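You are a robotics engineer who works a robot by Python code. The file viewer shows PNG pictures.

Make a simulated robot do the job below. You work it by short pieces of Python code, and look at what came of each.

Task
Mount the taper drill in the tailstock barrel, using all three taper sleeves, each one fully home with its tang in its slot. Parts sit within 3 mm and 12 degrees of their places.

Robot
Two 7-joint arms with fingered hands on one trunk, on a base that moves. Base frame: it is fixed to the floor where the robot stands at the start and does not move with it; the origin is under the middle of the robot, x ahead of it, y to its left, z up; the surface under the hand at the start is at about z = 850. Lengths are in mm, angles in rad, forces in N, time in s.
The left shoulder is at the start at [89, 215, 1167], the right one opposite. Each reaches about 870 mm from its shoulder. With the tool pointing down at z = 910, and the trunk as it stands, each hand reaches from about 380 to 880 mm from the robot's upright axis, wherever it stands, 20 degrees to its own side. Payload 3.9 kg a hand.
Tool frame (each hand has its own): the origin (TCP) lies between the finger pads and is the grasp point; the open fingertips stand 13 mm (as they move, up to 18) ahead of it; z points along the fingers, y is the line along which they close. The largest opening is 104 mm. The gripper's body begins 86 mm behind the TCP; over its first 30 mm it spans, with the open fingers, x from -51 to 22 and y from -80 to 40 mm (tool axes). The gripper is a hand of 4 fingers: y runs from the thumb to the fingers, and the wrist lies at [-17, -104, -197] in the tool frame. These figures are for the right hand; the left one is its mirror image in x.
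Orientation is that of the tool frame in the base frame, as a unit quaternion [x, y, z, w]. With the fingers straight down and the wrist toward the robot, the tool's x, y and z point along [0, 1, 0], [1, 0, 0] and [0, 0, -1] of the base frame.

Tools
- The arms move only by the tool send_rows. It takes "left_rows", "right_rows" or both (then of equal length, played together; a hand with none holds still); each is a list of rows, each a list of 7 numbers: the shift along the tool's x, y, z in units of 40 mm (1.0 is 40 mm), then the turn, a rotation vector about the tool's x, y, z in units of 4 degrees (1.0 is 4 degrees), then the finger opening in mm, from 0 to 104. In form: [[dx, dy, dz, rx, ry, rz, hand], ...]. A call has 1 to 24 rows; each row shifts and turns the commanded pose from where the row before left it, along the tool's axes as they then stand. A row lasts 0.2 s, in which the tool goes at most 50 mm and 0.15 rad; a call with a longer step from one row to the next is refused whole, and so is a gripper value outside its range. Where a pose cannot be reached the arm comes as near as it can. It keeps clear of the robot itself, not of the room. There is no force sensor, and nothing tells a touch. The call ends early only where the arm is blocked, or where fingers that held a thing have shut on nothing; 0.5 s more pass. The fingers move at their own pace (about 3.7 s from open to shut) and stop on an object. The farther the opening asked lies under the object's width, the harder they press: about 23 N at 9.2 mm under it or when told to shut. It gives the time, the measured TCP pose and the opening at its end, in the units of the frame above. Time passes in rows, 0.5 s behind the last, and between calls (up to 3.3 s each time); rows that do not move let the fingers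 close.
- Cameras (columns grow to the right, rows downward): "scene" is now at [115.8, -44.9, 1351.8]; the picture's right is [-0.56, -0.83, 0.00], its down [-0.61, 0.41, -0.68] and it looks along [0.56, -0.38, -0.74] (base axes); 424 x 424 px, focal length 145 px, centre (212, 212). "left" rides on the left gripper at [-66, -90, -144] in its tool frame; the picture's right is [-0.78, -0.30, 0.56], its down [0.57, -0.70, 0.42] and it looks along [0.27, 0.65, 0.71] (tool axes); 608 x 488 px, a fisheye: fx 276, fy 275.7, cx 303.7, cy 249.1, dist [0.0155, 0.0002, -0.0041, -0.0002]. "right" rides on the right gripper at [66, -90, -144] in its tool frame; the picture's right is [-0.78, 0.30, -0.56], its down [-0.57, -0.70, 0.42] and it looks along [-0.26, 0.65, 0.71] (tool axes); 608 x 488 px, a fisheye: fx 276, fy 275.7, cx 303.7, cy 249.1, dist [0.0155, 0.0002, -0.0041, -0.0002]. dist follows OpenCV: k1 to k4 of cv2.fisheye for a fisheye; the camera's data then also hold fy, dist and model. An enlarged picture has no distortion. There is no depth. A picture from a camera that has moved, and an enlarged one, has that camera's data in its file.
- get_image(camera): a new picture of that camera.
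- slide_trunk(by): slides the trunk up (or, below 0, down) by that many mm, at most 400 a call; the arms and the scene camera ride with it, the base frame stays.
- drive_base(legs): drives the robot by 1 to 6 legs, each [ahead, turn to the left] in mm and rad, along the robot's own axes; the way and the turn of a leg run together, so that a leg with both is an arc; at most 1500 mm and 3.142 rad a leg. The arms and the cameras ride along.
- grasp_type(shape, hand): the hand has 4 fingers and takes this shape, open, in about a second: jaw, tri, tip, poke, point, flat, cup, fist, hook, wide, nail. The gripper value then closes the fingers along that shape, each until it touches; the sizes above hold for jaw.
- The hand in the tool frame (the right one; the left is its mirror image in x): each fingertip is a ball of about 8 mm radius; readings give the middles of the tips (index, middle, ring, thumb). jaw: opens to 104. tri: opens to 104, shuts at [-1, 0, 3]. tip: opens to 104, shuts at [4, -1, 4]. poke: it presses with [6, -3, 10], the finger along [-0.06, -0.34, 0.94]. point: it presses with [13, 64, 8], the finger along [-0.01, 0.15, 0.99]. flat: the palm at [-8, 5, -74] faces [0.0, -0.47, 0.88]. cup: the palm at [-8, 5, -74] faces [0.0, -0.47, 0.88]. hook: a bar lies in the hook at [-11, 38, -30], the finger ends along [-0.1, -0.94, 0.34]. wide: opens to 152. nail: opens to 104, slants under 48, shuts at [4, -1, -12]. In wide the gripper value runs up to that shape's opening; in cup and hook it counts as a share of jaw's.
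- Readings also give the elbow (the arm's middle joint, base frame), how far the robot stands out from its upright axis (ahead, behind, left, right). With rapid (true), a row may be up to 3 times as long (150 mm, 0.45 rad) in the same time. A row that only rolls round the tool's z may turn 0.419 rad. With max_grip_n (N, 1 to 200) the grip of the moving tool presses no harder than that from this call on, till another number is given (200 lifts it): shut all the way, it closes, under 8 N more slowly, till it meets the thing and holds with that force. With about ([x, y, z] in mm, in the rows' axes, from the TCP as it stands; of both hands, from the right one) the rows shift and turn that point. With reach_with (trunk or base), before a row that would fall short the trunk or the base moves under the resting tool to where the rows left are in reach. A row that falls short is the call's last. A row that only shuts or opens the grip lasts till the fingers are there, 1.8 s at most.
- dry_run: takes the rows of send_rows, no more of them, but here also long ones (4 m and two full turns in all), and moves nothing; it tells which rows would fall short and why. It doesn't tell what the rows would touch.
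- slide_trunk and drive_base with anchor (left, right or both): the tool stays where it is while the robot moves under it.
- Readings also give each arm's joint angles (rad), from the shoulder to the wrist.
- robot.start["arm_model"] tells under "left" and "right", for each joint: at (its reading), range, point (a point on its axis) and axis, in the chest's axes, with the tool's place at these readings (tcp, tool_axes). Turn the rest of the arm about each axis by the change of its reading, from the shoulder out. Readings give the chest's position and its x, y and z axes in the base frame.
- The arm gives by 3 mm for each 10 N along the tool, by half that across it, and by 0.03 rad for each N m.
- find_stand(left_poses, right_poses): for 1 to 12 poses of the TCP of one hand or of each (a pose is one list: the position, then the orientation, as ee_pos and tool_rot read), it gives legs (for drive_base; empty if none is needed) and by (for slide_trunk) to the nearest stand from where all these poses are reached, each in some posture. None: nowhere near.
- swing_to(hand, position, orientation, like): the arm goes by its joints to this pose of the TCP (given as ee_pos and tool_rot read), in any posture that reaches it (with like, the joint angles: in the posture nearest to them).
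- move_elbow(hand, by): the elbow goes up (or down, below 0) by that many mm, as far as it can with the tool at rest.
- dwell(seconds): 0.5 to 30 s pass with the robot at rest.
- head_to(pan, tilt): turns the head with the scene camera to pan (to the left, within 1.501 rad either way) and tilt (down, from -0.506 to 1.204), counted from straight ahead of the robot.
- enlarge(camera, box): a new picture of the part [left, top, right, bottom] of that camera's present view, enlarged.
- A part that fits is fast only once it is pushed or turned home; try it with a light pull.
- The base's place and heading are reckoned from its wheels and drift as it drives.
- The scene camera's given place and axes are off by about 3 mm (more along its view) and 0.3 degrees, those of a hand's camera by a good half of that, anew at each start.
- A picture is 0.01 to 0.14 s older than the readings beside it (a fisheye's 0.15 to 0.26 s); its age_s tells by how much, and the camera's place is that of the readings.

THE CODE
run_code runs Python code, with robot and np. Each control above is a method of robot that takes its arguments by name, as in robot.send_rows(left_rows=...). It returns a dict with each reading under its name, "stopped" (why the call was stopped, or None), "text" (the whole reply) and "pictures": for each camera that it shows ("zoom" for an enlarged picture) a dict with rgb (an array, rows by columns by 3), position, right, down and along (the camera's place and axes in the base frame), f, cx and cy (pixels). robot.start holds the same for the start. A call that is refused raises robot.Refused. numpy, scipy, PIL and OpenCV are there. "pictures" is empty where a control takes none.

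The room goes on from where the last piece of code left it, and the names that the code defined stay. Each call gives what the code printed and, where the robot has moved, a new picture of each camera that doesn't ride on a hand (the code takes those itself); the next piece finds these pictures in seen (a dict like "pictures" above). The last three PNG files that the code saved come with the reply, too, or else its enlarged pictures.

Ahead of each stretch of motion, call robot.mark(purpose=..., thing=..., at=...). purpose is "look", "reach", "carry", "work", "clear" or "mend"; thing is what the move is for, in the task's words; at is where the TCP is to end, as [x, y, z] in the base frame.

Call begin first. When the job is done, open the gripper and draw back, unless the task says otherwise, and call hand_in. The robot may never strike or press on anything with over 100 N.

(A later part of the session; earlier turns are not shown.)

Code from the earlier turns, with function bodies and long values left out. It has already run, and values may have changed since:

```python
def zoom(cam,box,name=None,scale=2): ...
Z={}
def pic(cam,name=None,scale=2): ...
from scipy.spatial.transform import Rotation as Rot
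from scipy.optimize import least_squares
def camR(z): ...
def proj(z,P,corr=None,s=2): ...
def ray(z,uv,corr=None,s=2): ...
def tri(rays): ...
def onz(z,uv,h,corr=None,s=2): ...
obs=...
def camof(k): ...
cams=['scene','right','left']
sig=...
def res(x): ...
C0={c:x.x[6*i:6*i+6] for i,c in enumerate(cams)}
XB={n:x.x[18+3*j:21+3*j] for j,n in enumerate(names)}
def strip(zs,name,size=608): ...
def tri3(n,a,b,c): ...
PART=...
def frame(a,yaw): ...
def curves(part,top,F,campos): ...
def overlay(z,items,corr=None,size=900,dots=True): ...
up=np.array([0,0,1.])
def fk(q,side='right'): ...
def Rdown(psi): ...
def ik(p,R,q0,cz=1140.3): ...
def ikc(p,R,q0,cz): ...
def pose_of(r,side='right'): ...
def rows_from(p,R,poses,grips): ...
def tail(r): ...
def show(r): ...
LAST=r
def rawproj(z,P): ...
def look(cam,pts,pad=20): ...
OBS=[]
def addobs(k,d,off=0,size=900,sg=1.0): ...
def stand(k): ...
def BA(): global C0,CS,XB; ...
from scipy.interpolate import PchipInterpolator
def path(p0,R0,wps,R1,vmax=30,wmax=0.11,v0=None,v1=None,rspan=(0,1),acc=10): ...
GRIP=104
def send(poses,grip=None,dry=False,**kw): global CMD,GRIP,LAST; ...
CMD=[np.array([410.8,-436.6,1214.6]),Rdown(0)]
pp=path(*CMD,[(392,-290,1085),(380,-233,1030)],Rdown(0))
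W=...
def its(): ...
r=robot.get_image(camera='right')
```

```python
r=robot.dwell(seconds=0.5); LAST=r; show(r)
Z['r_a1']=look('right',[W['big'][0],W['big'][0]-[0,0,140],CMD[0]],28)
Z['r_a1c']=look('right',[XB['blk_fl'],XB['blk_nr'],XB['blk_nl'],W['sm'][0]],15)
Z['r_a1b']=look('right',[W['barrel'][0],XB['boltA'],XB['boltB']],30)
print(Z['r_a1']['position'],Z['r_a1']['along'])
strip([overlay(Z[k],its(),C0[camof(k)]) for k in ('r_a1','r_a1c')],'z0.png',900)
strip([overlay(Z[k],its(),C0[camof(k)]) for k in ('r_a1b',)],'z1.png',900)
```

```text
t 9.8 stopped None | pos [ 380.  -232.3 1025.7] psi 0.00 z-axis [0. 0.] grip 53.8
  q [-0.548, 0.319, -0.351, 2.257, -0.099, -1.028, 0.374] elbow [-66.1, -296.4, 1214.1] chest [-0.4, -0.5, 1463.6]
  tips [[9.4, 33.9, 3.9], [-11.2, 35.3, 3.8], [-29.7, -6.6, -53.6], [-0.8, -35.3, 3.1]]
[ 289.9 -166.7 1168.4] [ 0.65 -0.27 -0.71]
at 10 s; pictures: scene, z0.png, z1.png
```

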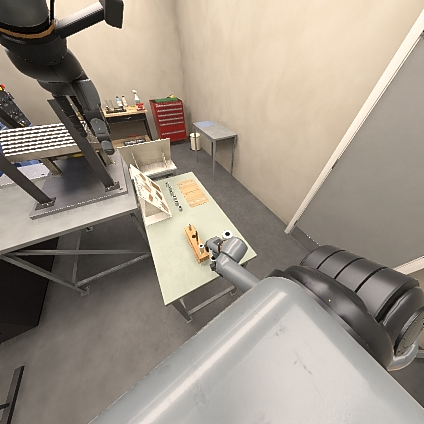

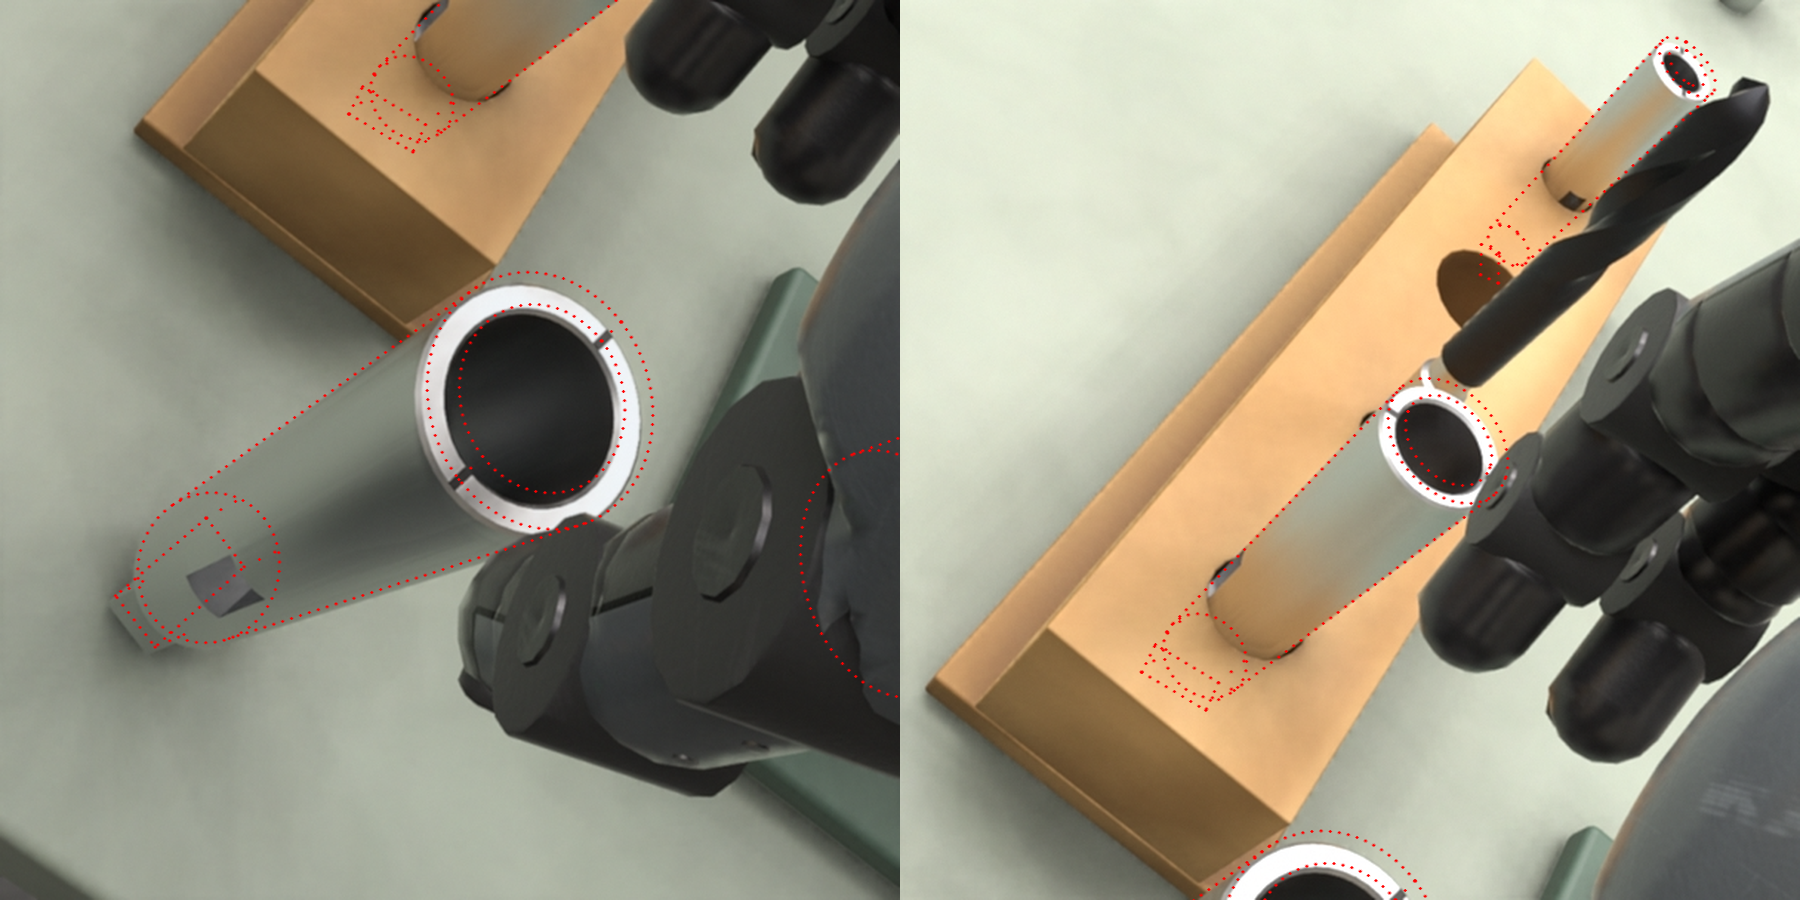

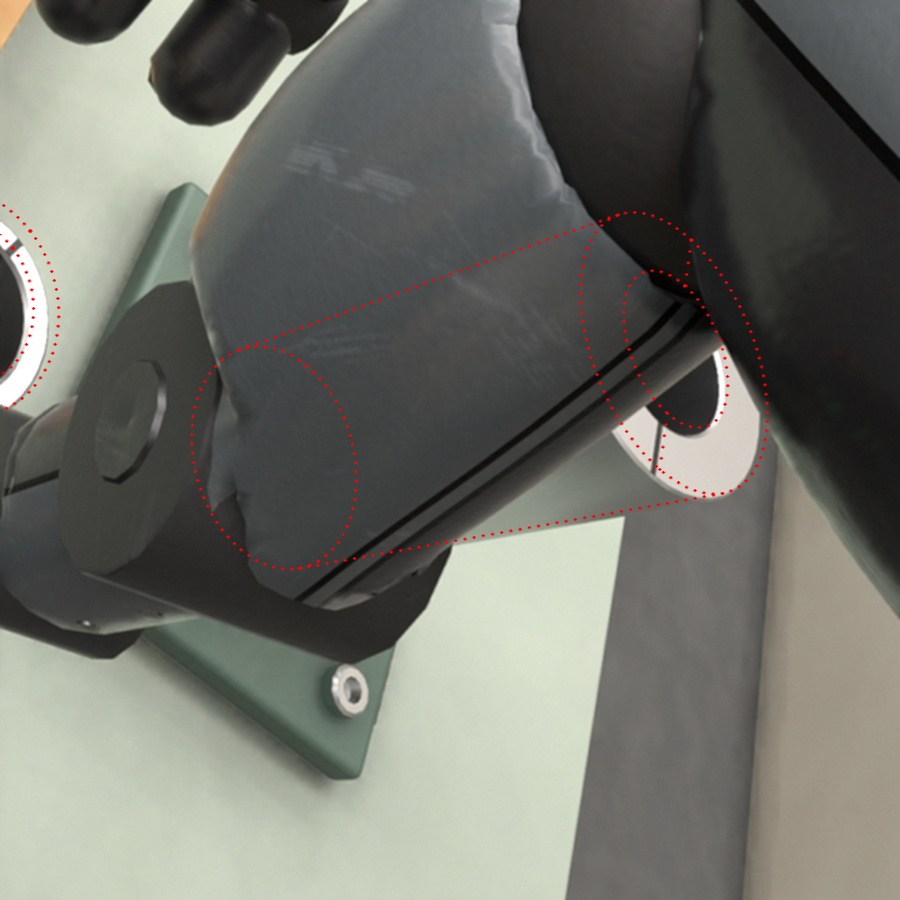

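```python
addobs('r_a1',dict(big_f=(603,339),big_n=(461,478),blk_nl=(257,70),blk_nr=(496,264)))
addobs('r_a1c',dict(blk_nl=(1050,627),blk_nr=(1290,823),blk_fl=(1535,58),mid_l=(1392,412),sm_n=(1684,92)),900)
addobs('r_a1b',dict(bar_no=(654,474),bar_ni=(660,424),boltC=(350,690)),sg=1.5)
BA()
for s,c in CS.items(): print(s,(c-C0[s[0]])[:3],np.degrees((c-C0[s[0]])[3:]))
p,R=pose_of(LAST); print('cam in tool',R.T@(Z['r_a1']['position']-p))
def spheres(z,r,rad=8):
    p,R=pose_of(r); out=[]
    for t in r['right_fingertips']:
        c=p+R@np.array(t); v=c-z['position']; v/=np.linalg.norm(v); a=np.cross(v,up); a/=np.linalg.norm(a); b=np.cross(v,a)
        th=np.linspace(0,6.283,30); out.append(c+rad*(np.outer(np.cos(th),a)+np.outer(np.sin(th),b)))
    return out
def updW():
    W['barrel']=((XB['bar_fo']+XB['bar_no']+XB['bar_fi']+XB['bar_ni'])/4,W['barrel'][1])
    for k,a,b in (('big','big_f','big_n'),('mid','mid_l','mid_r'),('sm','sm_f','sm_n')):
        W[k]=((XB[a]+XB[b])/2-[0,0,0.15],W[k][1])
updW()
Z['s_a1']=look('scene',[W['big'][0],CMD[0]+[35,0,0]],25)
Z['l_a1']=look('left',[W['big'][0],CMD[0]+[35,0,0],CMD[0]+[-35,0,0]],20)
strip([overlay(Z[k],its()+spheres(Z[k],LAST),CS[stand(k)]) for k in ('r_a1','s_a1')],'z0.png',900)
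strip([overlay(Z[k],its()+spheres(Z[k],LAST),CS[stand(k)]) for k in ('l_a1',)],'z1.png',900)
```

```text
scene [ 1.73 -0.61 -0.57] [ 0.29 -0.25 -0.27]
right [ 0.57 -0.32 -0.55] [-0.06 -0.08 -0.12]
left [-0.13  0.81  2.34] [ 0.14 -0.15  0.08]
rms 0.6321904914186571 blk z 898.9079010159392
bar_fo [ 456.53 -382.86  986.9 ] 54.82 -6.05
bar_fi [ 456.45 -382.79  986.77] 32.81 -5.94
boltA [ 460.98 -342.51  866.17] 80.02 -6.19
boltB [ 416.67 -377.98  865.91] 80.09 83.49
big_f [ 380.29 -234.63  989.5 ] 28.48 -21.72
mid_l [ 484.64 -224.5   969.19] 21.94 93.23
sm_f [ 663.99 -244.67  949.14] 15.8 19.48
('left', np.int64(83), np.int64(-21), np.int64(275)) [ 0.1   0.16 -0.09] [-0.01  0.01  0.01]
('left', np.int64(83), np.int64(-21), np.int64(340)) [-0.1  -0.11  0.13] [ 0.01 -0.02 -0.  ]
('right', np.int64(58), np.int64(-33), np.int64(234)) [ 0.22 -0.23  0.07] [ 0.01  0.   -0.01]
('right', np.int64(64), np.int64(-74), np.int64(272)) [-0.18  0.21 -0.08] [-0.01 -0.01  0.01]
('scene', np.int64(23), np.int64(-9), np.int64(270)) [0.02 0.08 0.08] [-0.01 -0.   -0.  ]
('scene', np.int64(23), np.int64(-9), np.int64(335)) [ 0.01 -0.1  -0.09] [ 0.02 -0.    0.  ]
cam in tool [  65.6  -90.1 -142.7]
at 10 s; pictures: z0.png, z1.png
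```

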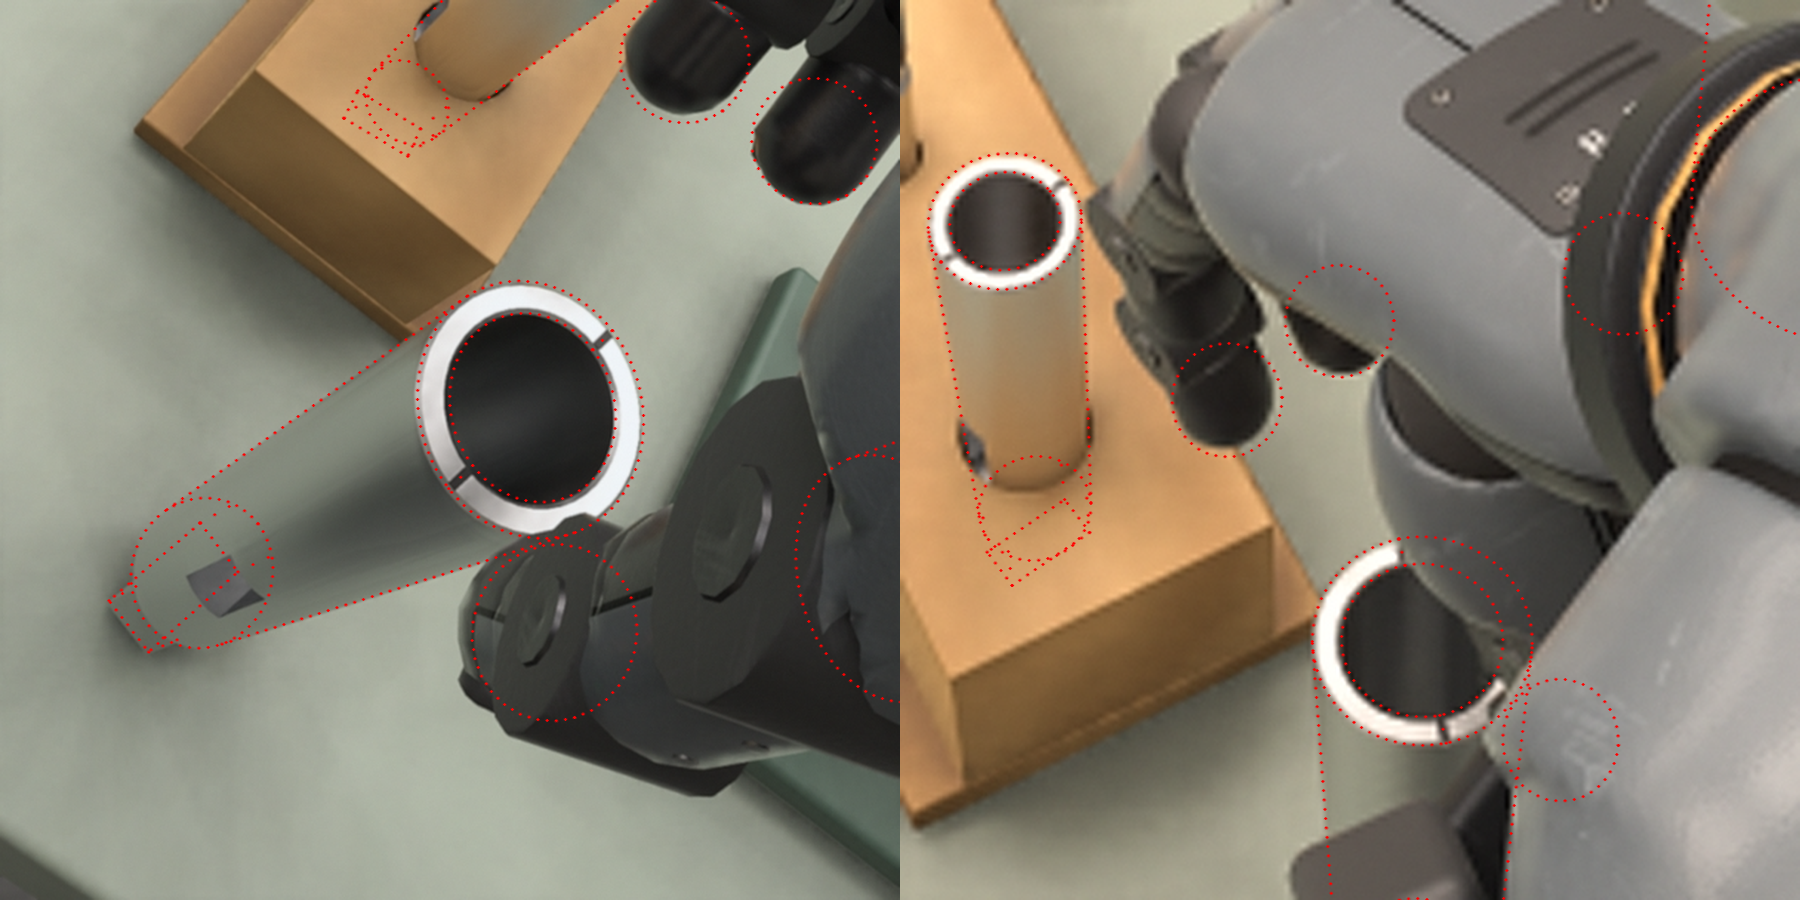

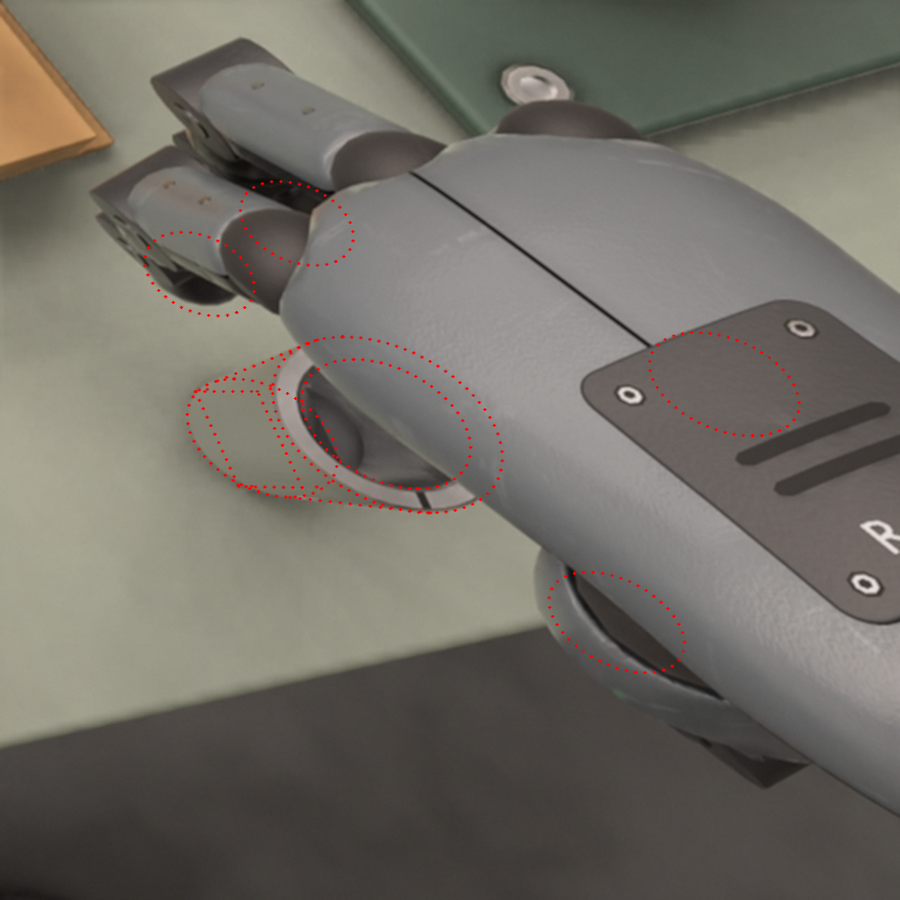

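```python
CMD[0]=np.array([380.2,-232.4,1025.2])
def hold(n=1): return [(CMD[0].copy(),CMD[1].copy())]*n
tgt=np.array([379.0,-233.3,982.3])
robot.mark(purpose='reach',thing='large taper sleeve',at=list(tgt))
pp=path(*CMD,[tgt],Rdown(0),vmax=14,acc=6)
gs=[46]*len(pp)+[0]
r=send(pp+[pp[-1]],gs)
Z['r_g1']=look('right',[W['big'][0],W['big'][0]-[0,0,140],CMD[0]],28)
Z['s_g1']=look('scene',[W['big'][0],W['big'][0]-[0,0,140]],30)
def corr(z):
    s=(z['cam'],)+tuple(np.round(z['position']/5).astype(int))
    if 'corr' in z: return z['corr']
    if z['cam']!='right': return CS[stand('s2_barrel' if z['cam']=='scene' else 'l_2barrel')]
    return C0['right']
strip([overlay(Z[k],its()+spheres(Z[k],LAST),corr(Z[k])) for k in ('r_g1','s_g1')],'z0.png',900)
```

```text
t 13.0 stopped None | pos [ 377.6 -233.6  983.9] psi 0.00 z-axis [0. 0.] grip 22.9
  q [-0.555, 0.298, -0.356, 2.131, -0.124, -0.904, 0.38] elbow [-66.5, -290.9, 1214.2] chest [-0.3, -0.5, 1463.6]
  tips [[8.5, 18.4, 4.2], [-11.0, 19.4, 4.2], [-30.3, -6.6, -59.8], [-1.1, -21.0, 2.3]]
  rows 6 cmd [ 379.  -233.3  982.3] meas-cmd [-1.4 -0.3  1.6] [0. 0. 0.]
at 13 s; pictures: scene, z0.png
```

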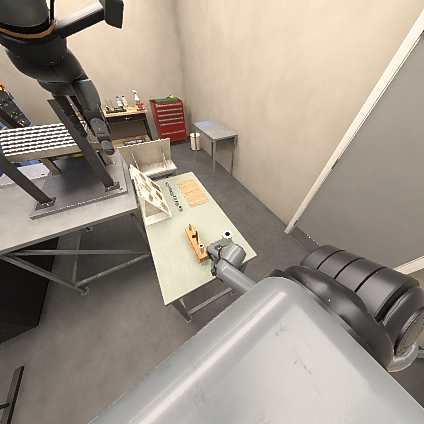

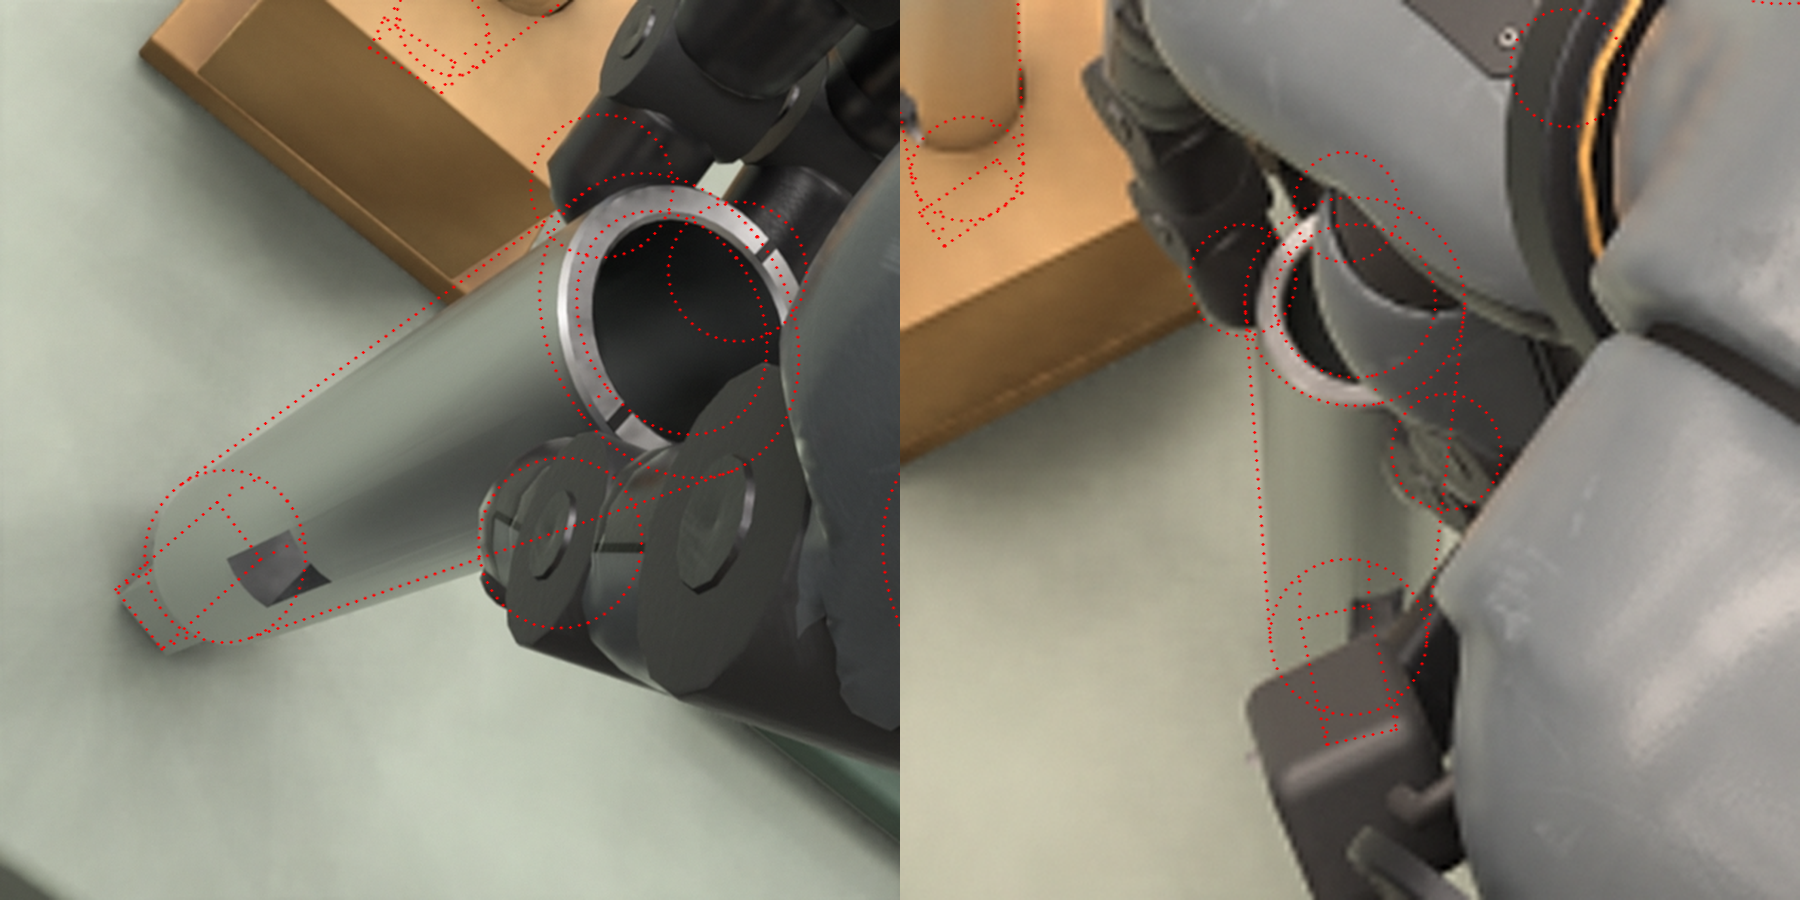

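```python
R1=Rdown(15.6); tgt=W['barrel'][0]-R1@np.array([-1.5,1.8,134+12])
robot.mark(purpose='carry',thing='large taper sleeve',at=[float(tgt[0]),float(tgt[1]),1003])
pp=path(*CMD,[(379.5,-235,1020),(402,-285,1105),(432,-338,1139),tgt],R1,vmax=24,acc=6,rspan=(0.1,0.95))
r=send(pp+[pp[-1]]*2)
bt=W['barrel'][0]
Z['r_h1']=look('right',[bt,CMD[0]-[0,0,-5]],30)
Z['r_h1b']=look('right',[bt,bt+[0,0,25]],30)
Z['s_h1']=look('scene',[bt,CMD[0]],30)
Z['l_h1']=look('left',[bt,CMD[0]],30)
p,R=pose_of(LAST)
W['big']=(p+R@np.array([-1.5,1.8,-6]),frame(up,np.radians(-6.2)))
strip([overlay(Z[k],its(),corr(Z[k])) for k in ('r_h1','s_h1')],'z0.png',900)
strip([overlay(Z[k],its(),corr(Z[k])) for k in ('r_h1b','l_h1')],'z1.png',900)
```

```text
t 17.1 stopped None | pos [ 456.  -380.9 1134.1] psi 15.37 z-axis [0. 0.] grip 20.9
  q [-0.286, 0.689, 0.185, 2.203, 0.813, -1.244, -0.07] elbow [14.1, -412.8, 1243.9] chest [0.3, -0.4, 1464.1]
  tips [[8.5, 18.4, 4.2], [-11.6, 18.8, 2.8], [-29.7, -4.8, -63.5], [-0.5, -19.9, 2.9]]
  rows 17 cmd [ 454.35 -381.87 1132.83] meas-cmd [1.65 0.97 1.27] [ 0.    0.   -0.23]
at 17 s; pictures: scene, z0.png, z1.png
```

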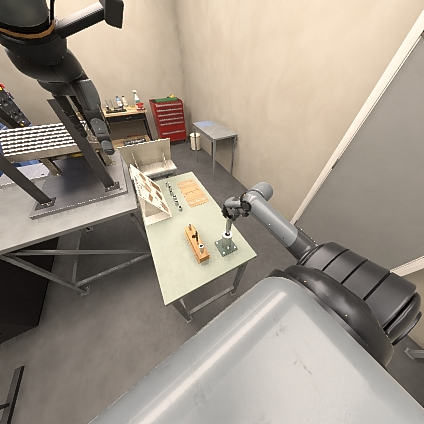

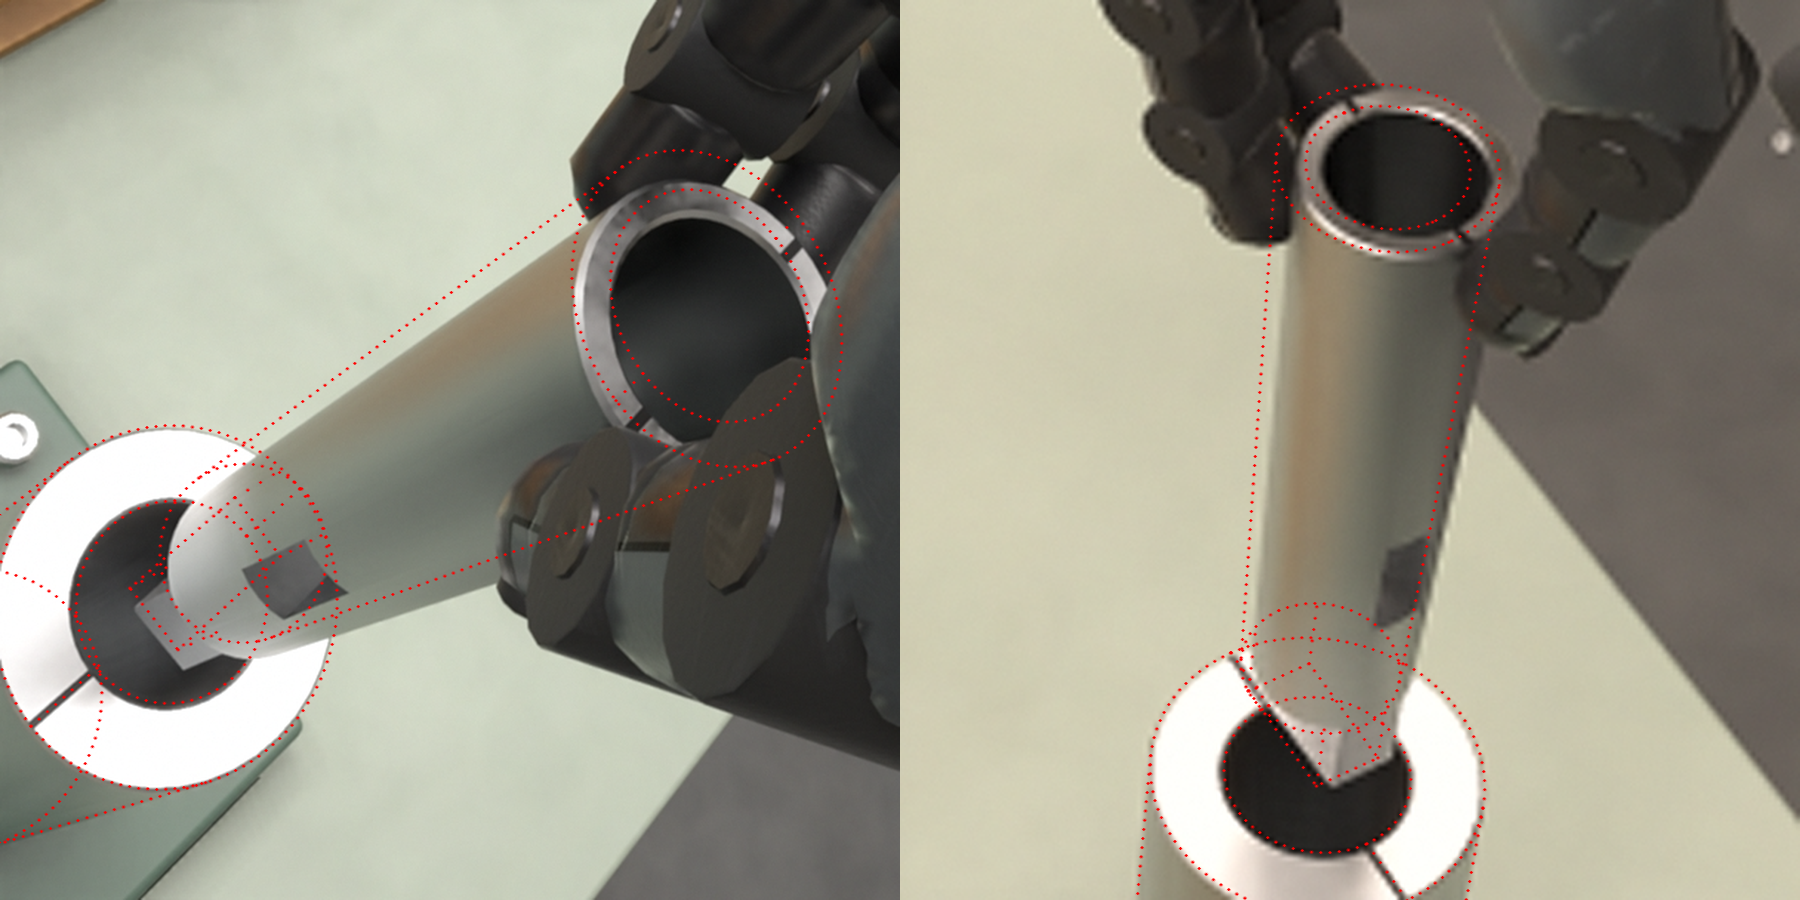

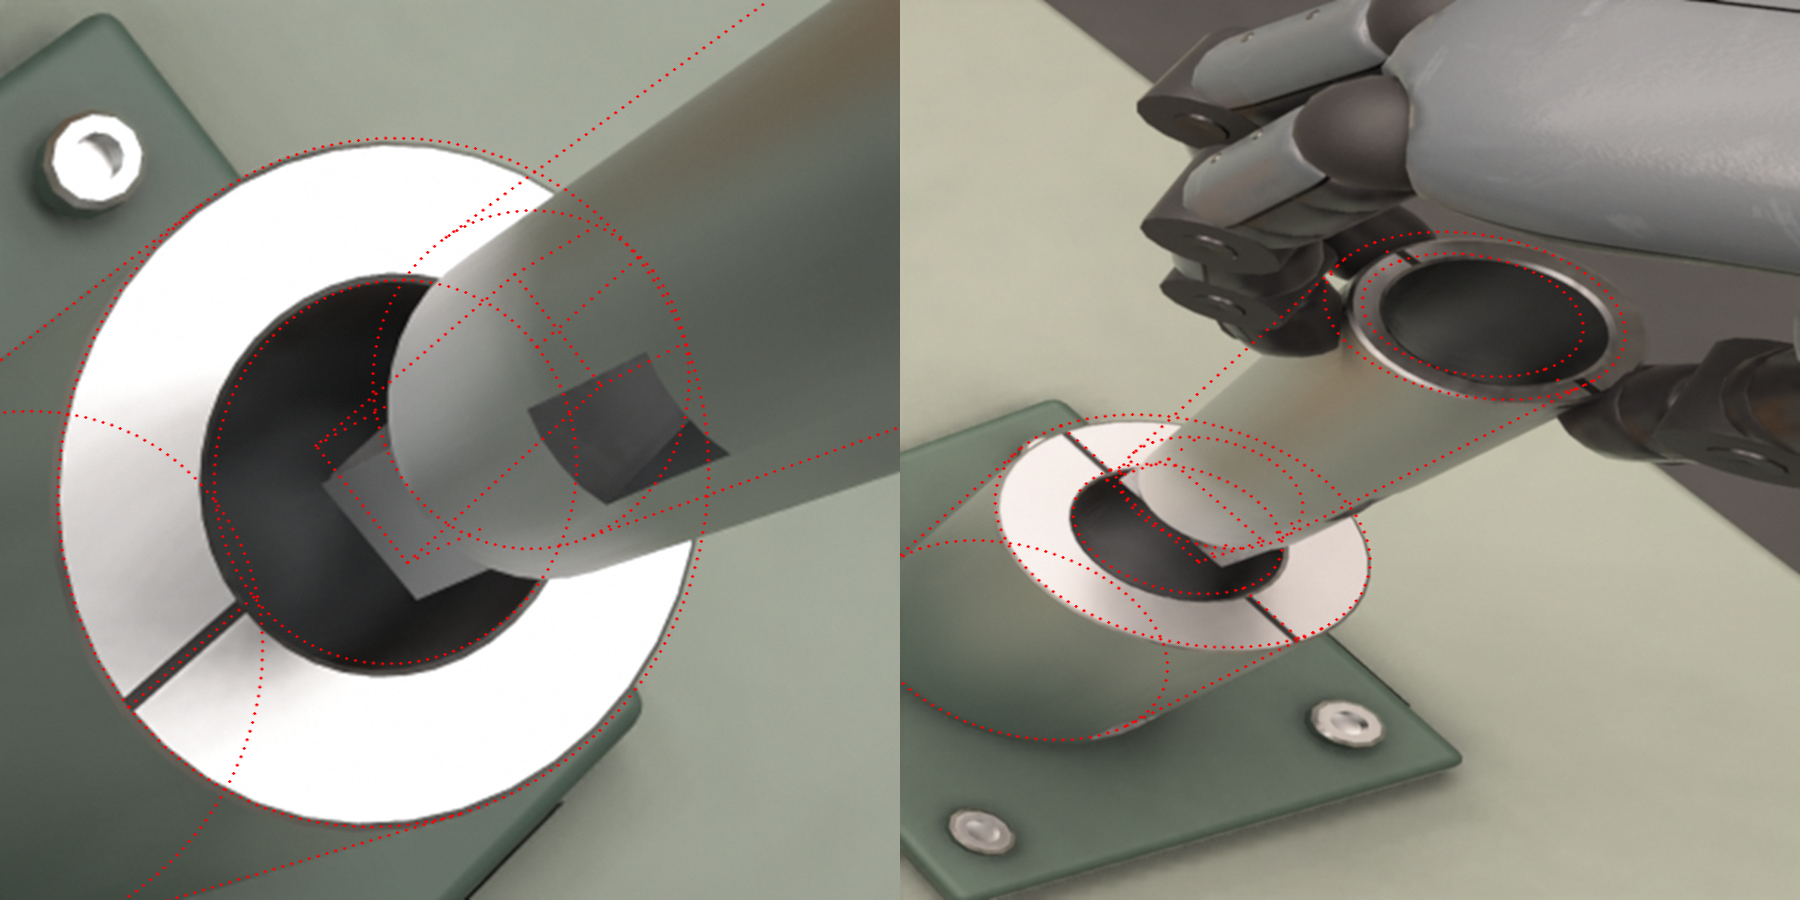

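```python
MK={'big':14.24,'mid':10.97,'sm':7.95}
def feat(part,n,hl):
    m=PART[part]
    if isinstance(n,tuple): return np.array(n,float)
    if n=='mf': return np.array([MK[part],0,0.1])
    if n=='mn': return np.array([-MK[part],0,0.1])
    if n[0]=='t': return np.array([hl*(1 if n[1]=='f' else -1),m['tw']/2*(1 if n[2]=='l' else -1),-m['L']])
def fitpart(part,ob,size=900,fixed=None,verbose=True):
    """ob: {zoomkey:(offset,{name:uv})}; names in XB are fixed world points"""
    top0,F0=W[part]; m=PART[part]; hl0=m.get('hl',np.sqrt(m['tr']**2-m['tw']**2/4))
    def unpack(x): return top0+x[:3],Rot.from_rotvec(x[3:6]).as_matrix()@F0
    def cc(z,x): return C0['right']+x[7:13] if z['cam']=='right' else corr(z)+np.r_[x[13:16] if z['cam']=='scene' else x[16:19],0,0,0]
    def res(x):
        top,F=unpack(x); out=[[x[6]/0.6],x[7:10]/0.7,x[10:13]/0.001,x[13:19]/0.3]
        for k,(off,d) in ob.items():
            z=Z[k]; s=size/z['rgb'].shape[1]
            for n,uv in d.items():
                P=XB[n] if n in XB else top+F@feat(part,n,hl0+x[6])
                out.append((proj(z,P,cc(z,x),s)+[off,0]-uv)/1.2)
        return np.concatenate(out)
    s=least_squares(res,np.zeros(19),x_scale='jac'); top,F=unpack(s.x)
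    for k in ob:
        if Z[k]['cam']=='right': Z[k]['corr']=cc(Z[k],s.x)
    W[part]=(top,F); sd=np.sqrt(np.diag(np.linalg.inv(s.jac.T@s.jac)))
    if verbose:
        print('resid',np.round(s.fun[13:]*1.2,1)); print('cam shift',s.x[7:10],np.degrees(s.x[10:13]),'hl',round(hl0+s.x[6],2))
        print('top',top,'bottom',top-F[:,2]*m['L'],'tilt deg',np.degrees(F[:2,2]),'yaw %.2f'%np.degrees(np.arctan2(F[1,0],F[0,0])),'sd',sd[:3],np.degrees(sd[3:6]))
    return s
fitpart('big',{'r_h1':(0,dict(mf=(793,249),mn=(640,419))),
 'r_h1b':(0,dict(tnl=(322,484),tnr=(416,600),bar_no=(129,705),bar_ni=(242,606),boltA=(94,158))),
 's_h1':(900,dict(mf=(1351,103),mn=(1463,238),tnl=(1333,787),tnr=(1392,760),bar_ni=(1369,848),bar_fo=(1231,656))),
 'l_h1':(900,dict(mf=(1408,256),mn=(1586,386),tnl=(1221,567),tfl=(1117,478),bar_fo=(1064,433),bar_no=(1297,639),bar_ni=(1249,598),boltB=(981,831),boltC=(1348,721)))})
print(W['barrel'][0])
strip([overlay(Z[k],its(),corr(Z[k])) for k in ('r_h1','s_h1')],'z0.png',900)
strip([overlay(Z[k],its(),corr(Z[k])) for k in ('r_h1b','l_h1')],'z1.png',900)
```

```text
resid [ 0.4 -0.4 -1.9  0.1 -0.2  1.  -0.3 -0.2  2.1  0.8 -0.7  1.4  0.4 -3.8  0.5  2.1 -1.7 -3.1  0.   0.8  1.3 -1.5  0.2  1.4  0.3 -0.2  0.5 -0.5  1.3 -1.3 -2.4
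 -1.  -0.1  0.5  0.6 -1.1  1.   1.1 -0.5 -1.7 -0.5 -0.7 -1.1  1.5]
cam shift [-0.23  0.67 -0.02] [0.14 0.1  0.02] hl 11.54
top [ 456.98 -384.5  1139.31] bottom [ 457.93 -384.47  999.31] tilt deg [-0.39 -0.01] yaw -4.85 sd [0.14 0.16 0.28] [0.05 0.06 0.22]
[ 456.49 -382.83  986.83]
at 17 s; pictures: z0.png, z1.png
```

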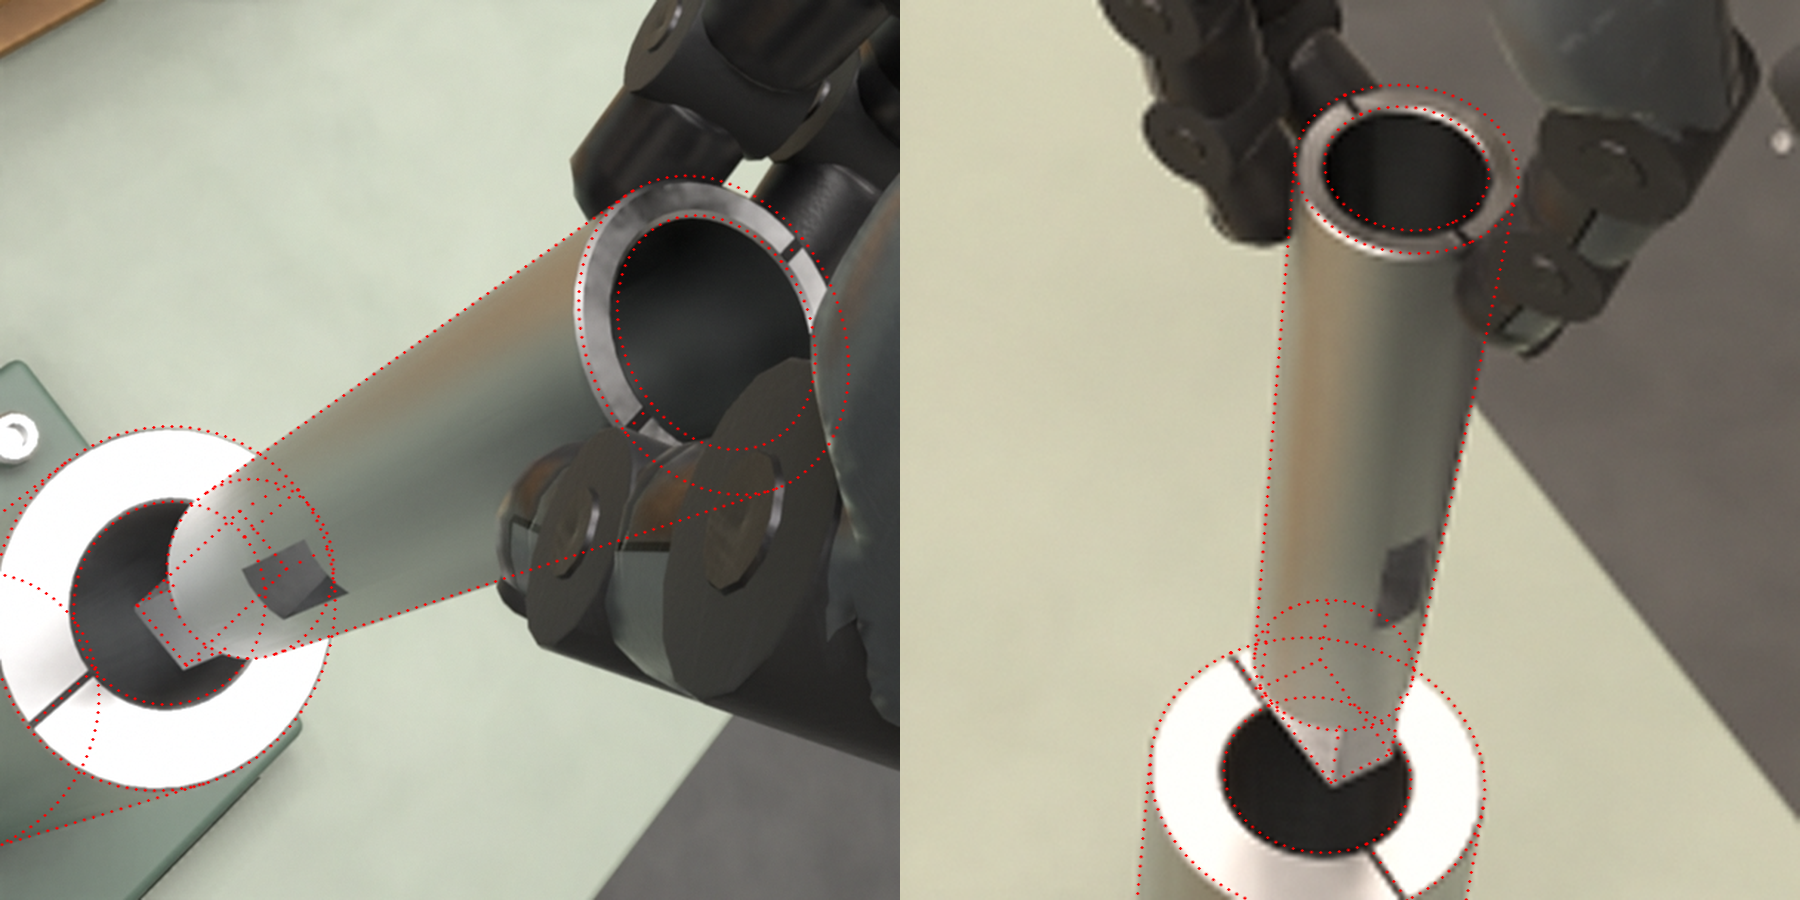

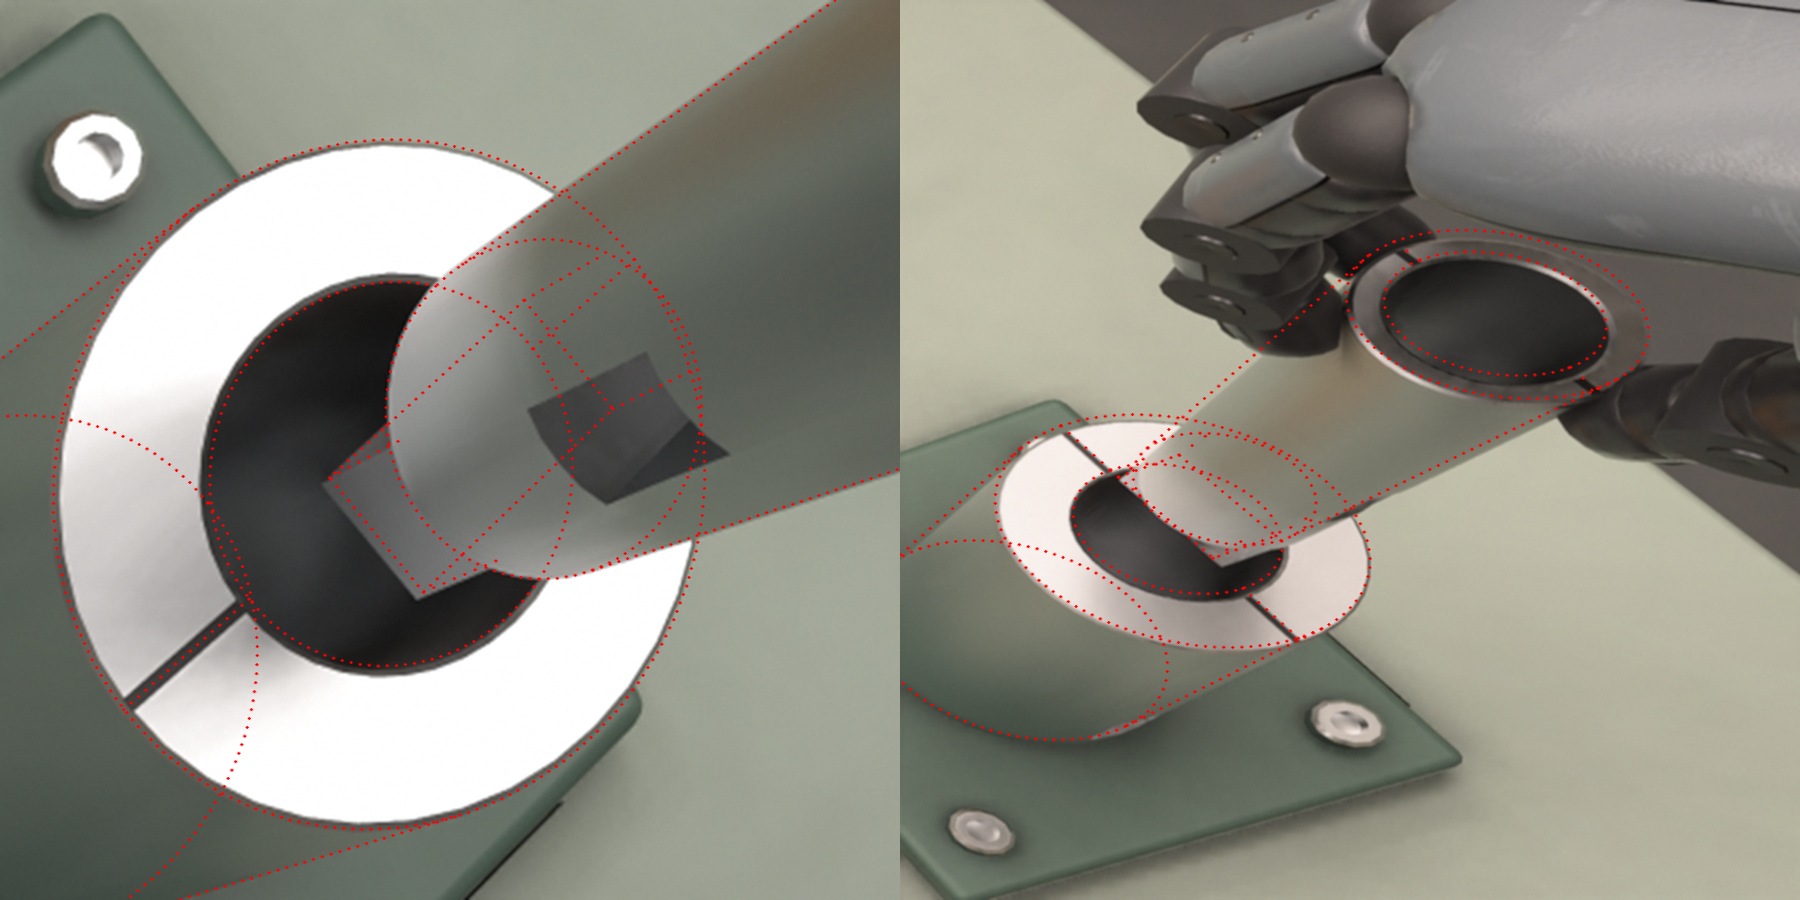

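```python
def cmd_for(part,top_new,F_new):
    top,F=W[part]; D=F_new@F.T
    return top_new+D@(CMD[0]-top), D@CMD[1]
FB=frame(up,np.radians(-6.2)); bt=W['barrel'][0]
off0=pose_of(LAST)[0]-CMD[0]
pa,Ra=cmd_for('big',bt+[0,0,143],FB)
pb,Rb=cmd_for('big',bt+[0,0,45],FB)
pc,Rc=cmd_for('big',bt+[0,0,30],FB)
pp=path(*CMD,[pa],Ra,vmax=6,acc=3,v1=5)+path(pa,Ra,[pb],Rb,vmax=14,acc=4,v0=6,v1=5)+path(pb,Rb,[pc],Rc,vmax=4,acc=3,v0=4)
r=send(pp+[pp[-1]])
W['big']=(bt+[0,0,30],FB)
def views(tag,pts,pad=25,names=('z0.png','z1.png'),ov=True):
    for c,pre in (('right','r_'),('scene','s_'),('left','l_')): Z[pre+tag]=look(c,pts,pad)
    f=lambda k: overlay(Z[k],its() if ov else [],corr(Z[k]))
    strip([f('r_'+tag),f('s_'+tag)],names[0],900); strip([f('l_'+tag)],names[1],900)
views('i1',[bt+[0,0,30],bt-[0,0,115]],32)
```

```text
t 20.7 stopped None | pos [ 454.3 -379.4 1011.3] psi 14.38 z-axis [-0.3 -0.2] grip 21.0
  q [-0.304, 0.585, 0.01, 1.955, 0.67, -0.976, -0.168] elbow [9.9, -381.1, 1225.9] chest [0.6, -0.5, 1464.1]
  tips [[8.1, 19.6, 4.4], [-11.3, 18.7, 3.5], [-29.7, -4.8, -63.5], [-0.5, -19.9, 2.9]]
  rows 17 cmd [ 453.88 -380.13 1010.37] meas-cmd [0.42 0.73 0.93] [-0.2  -0.09  0.13]
at 21 s; pictures: scene, z0.png, z1.png
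```

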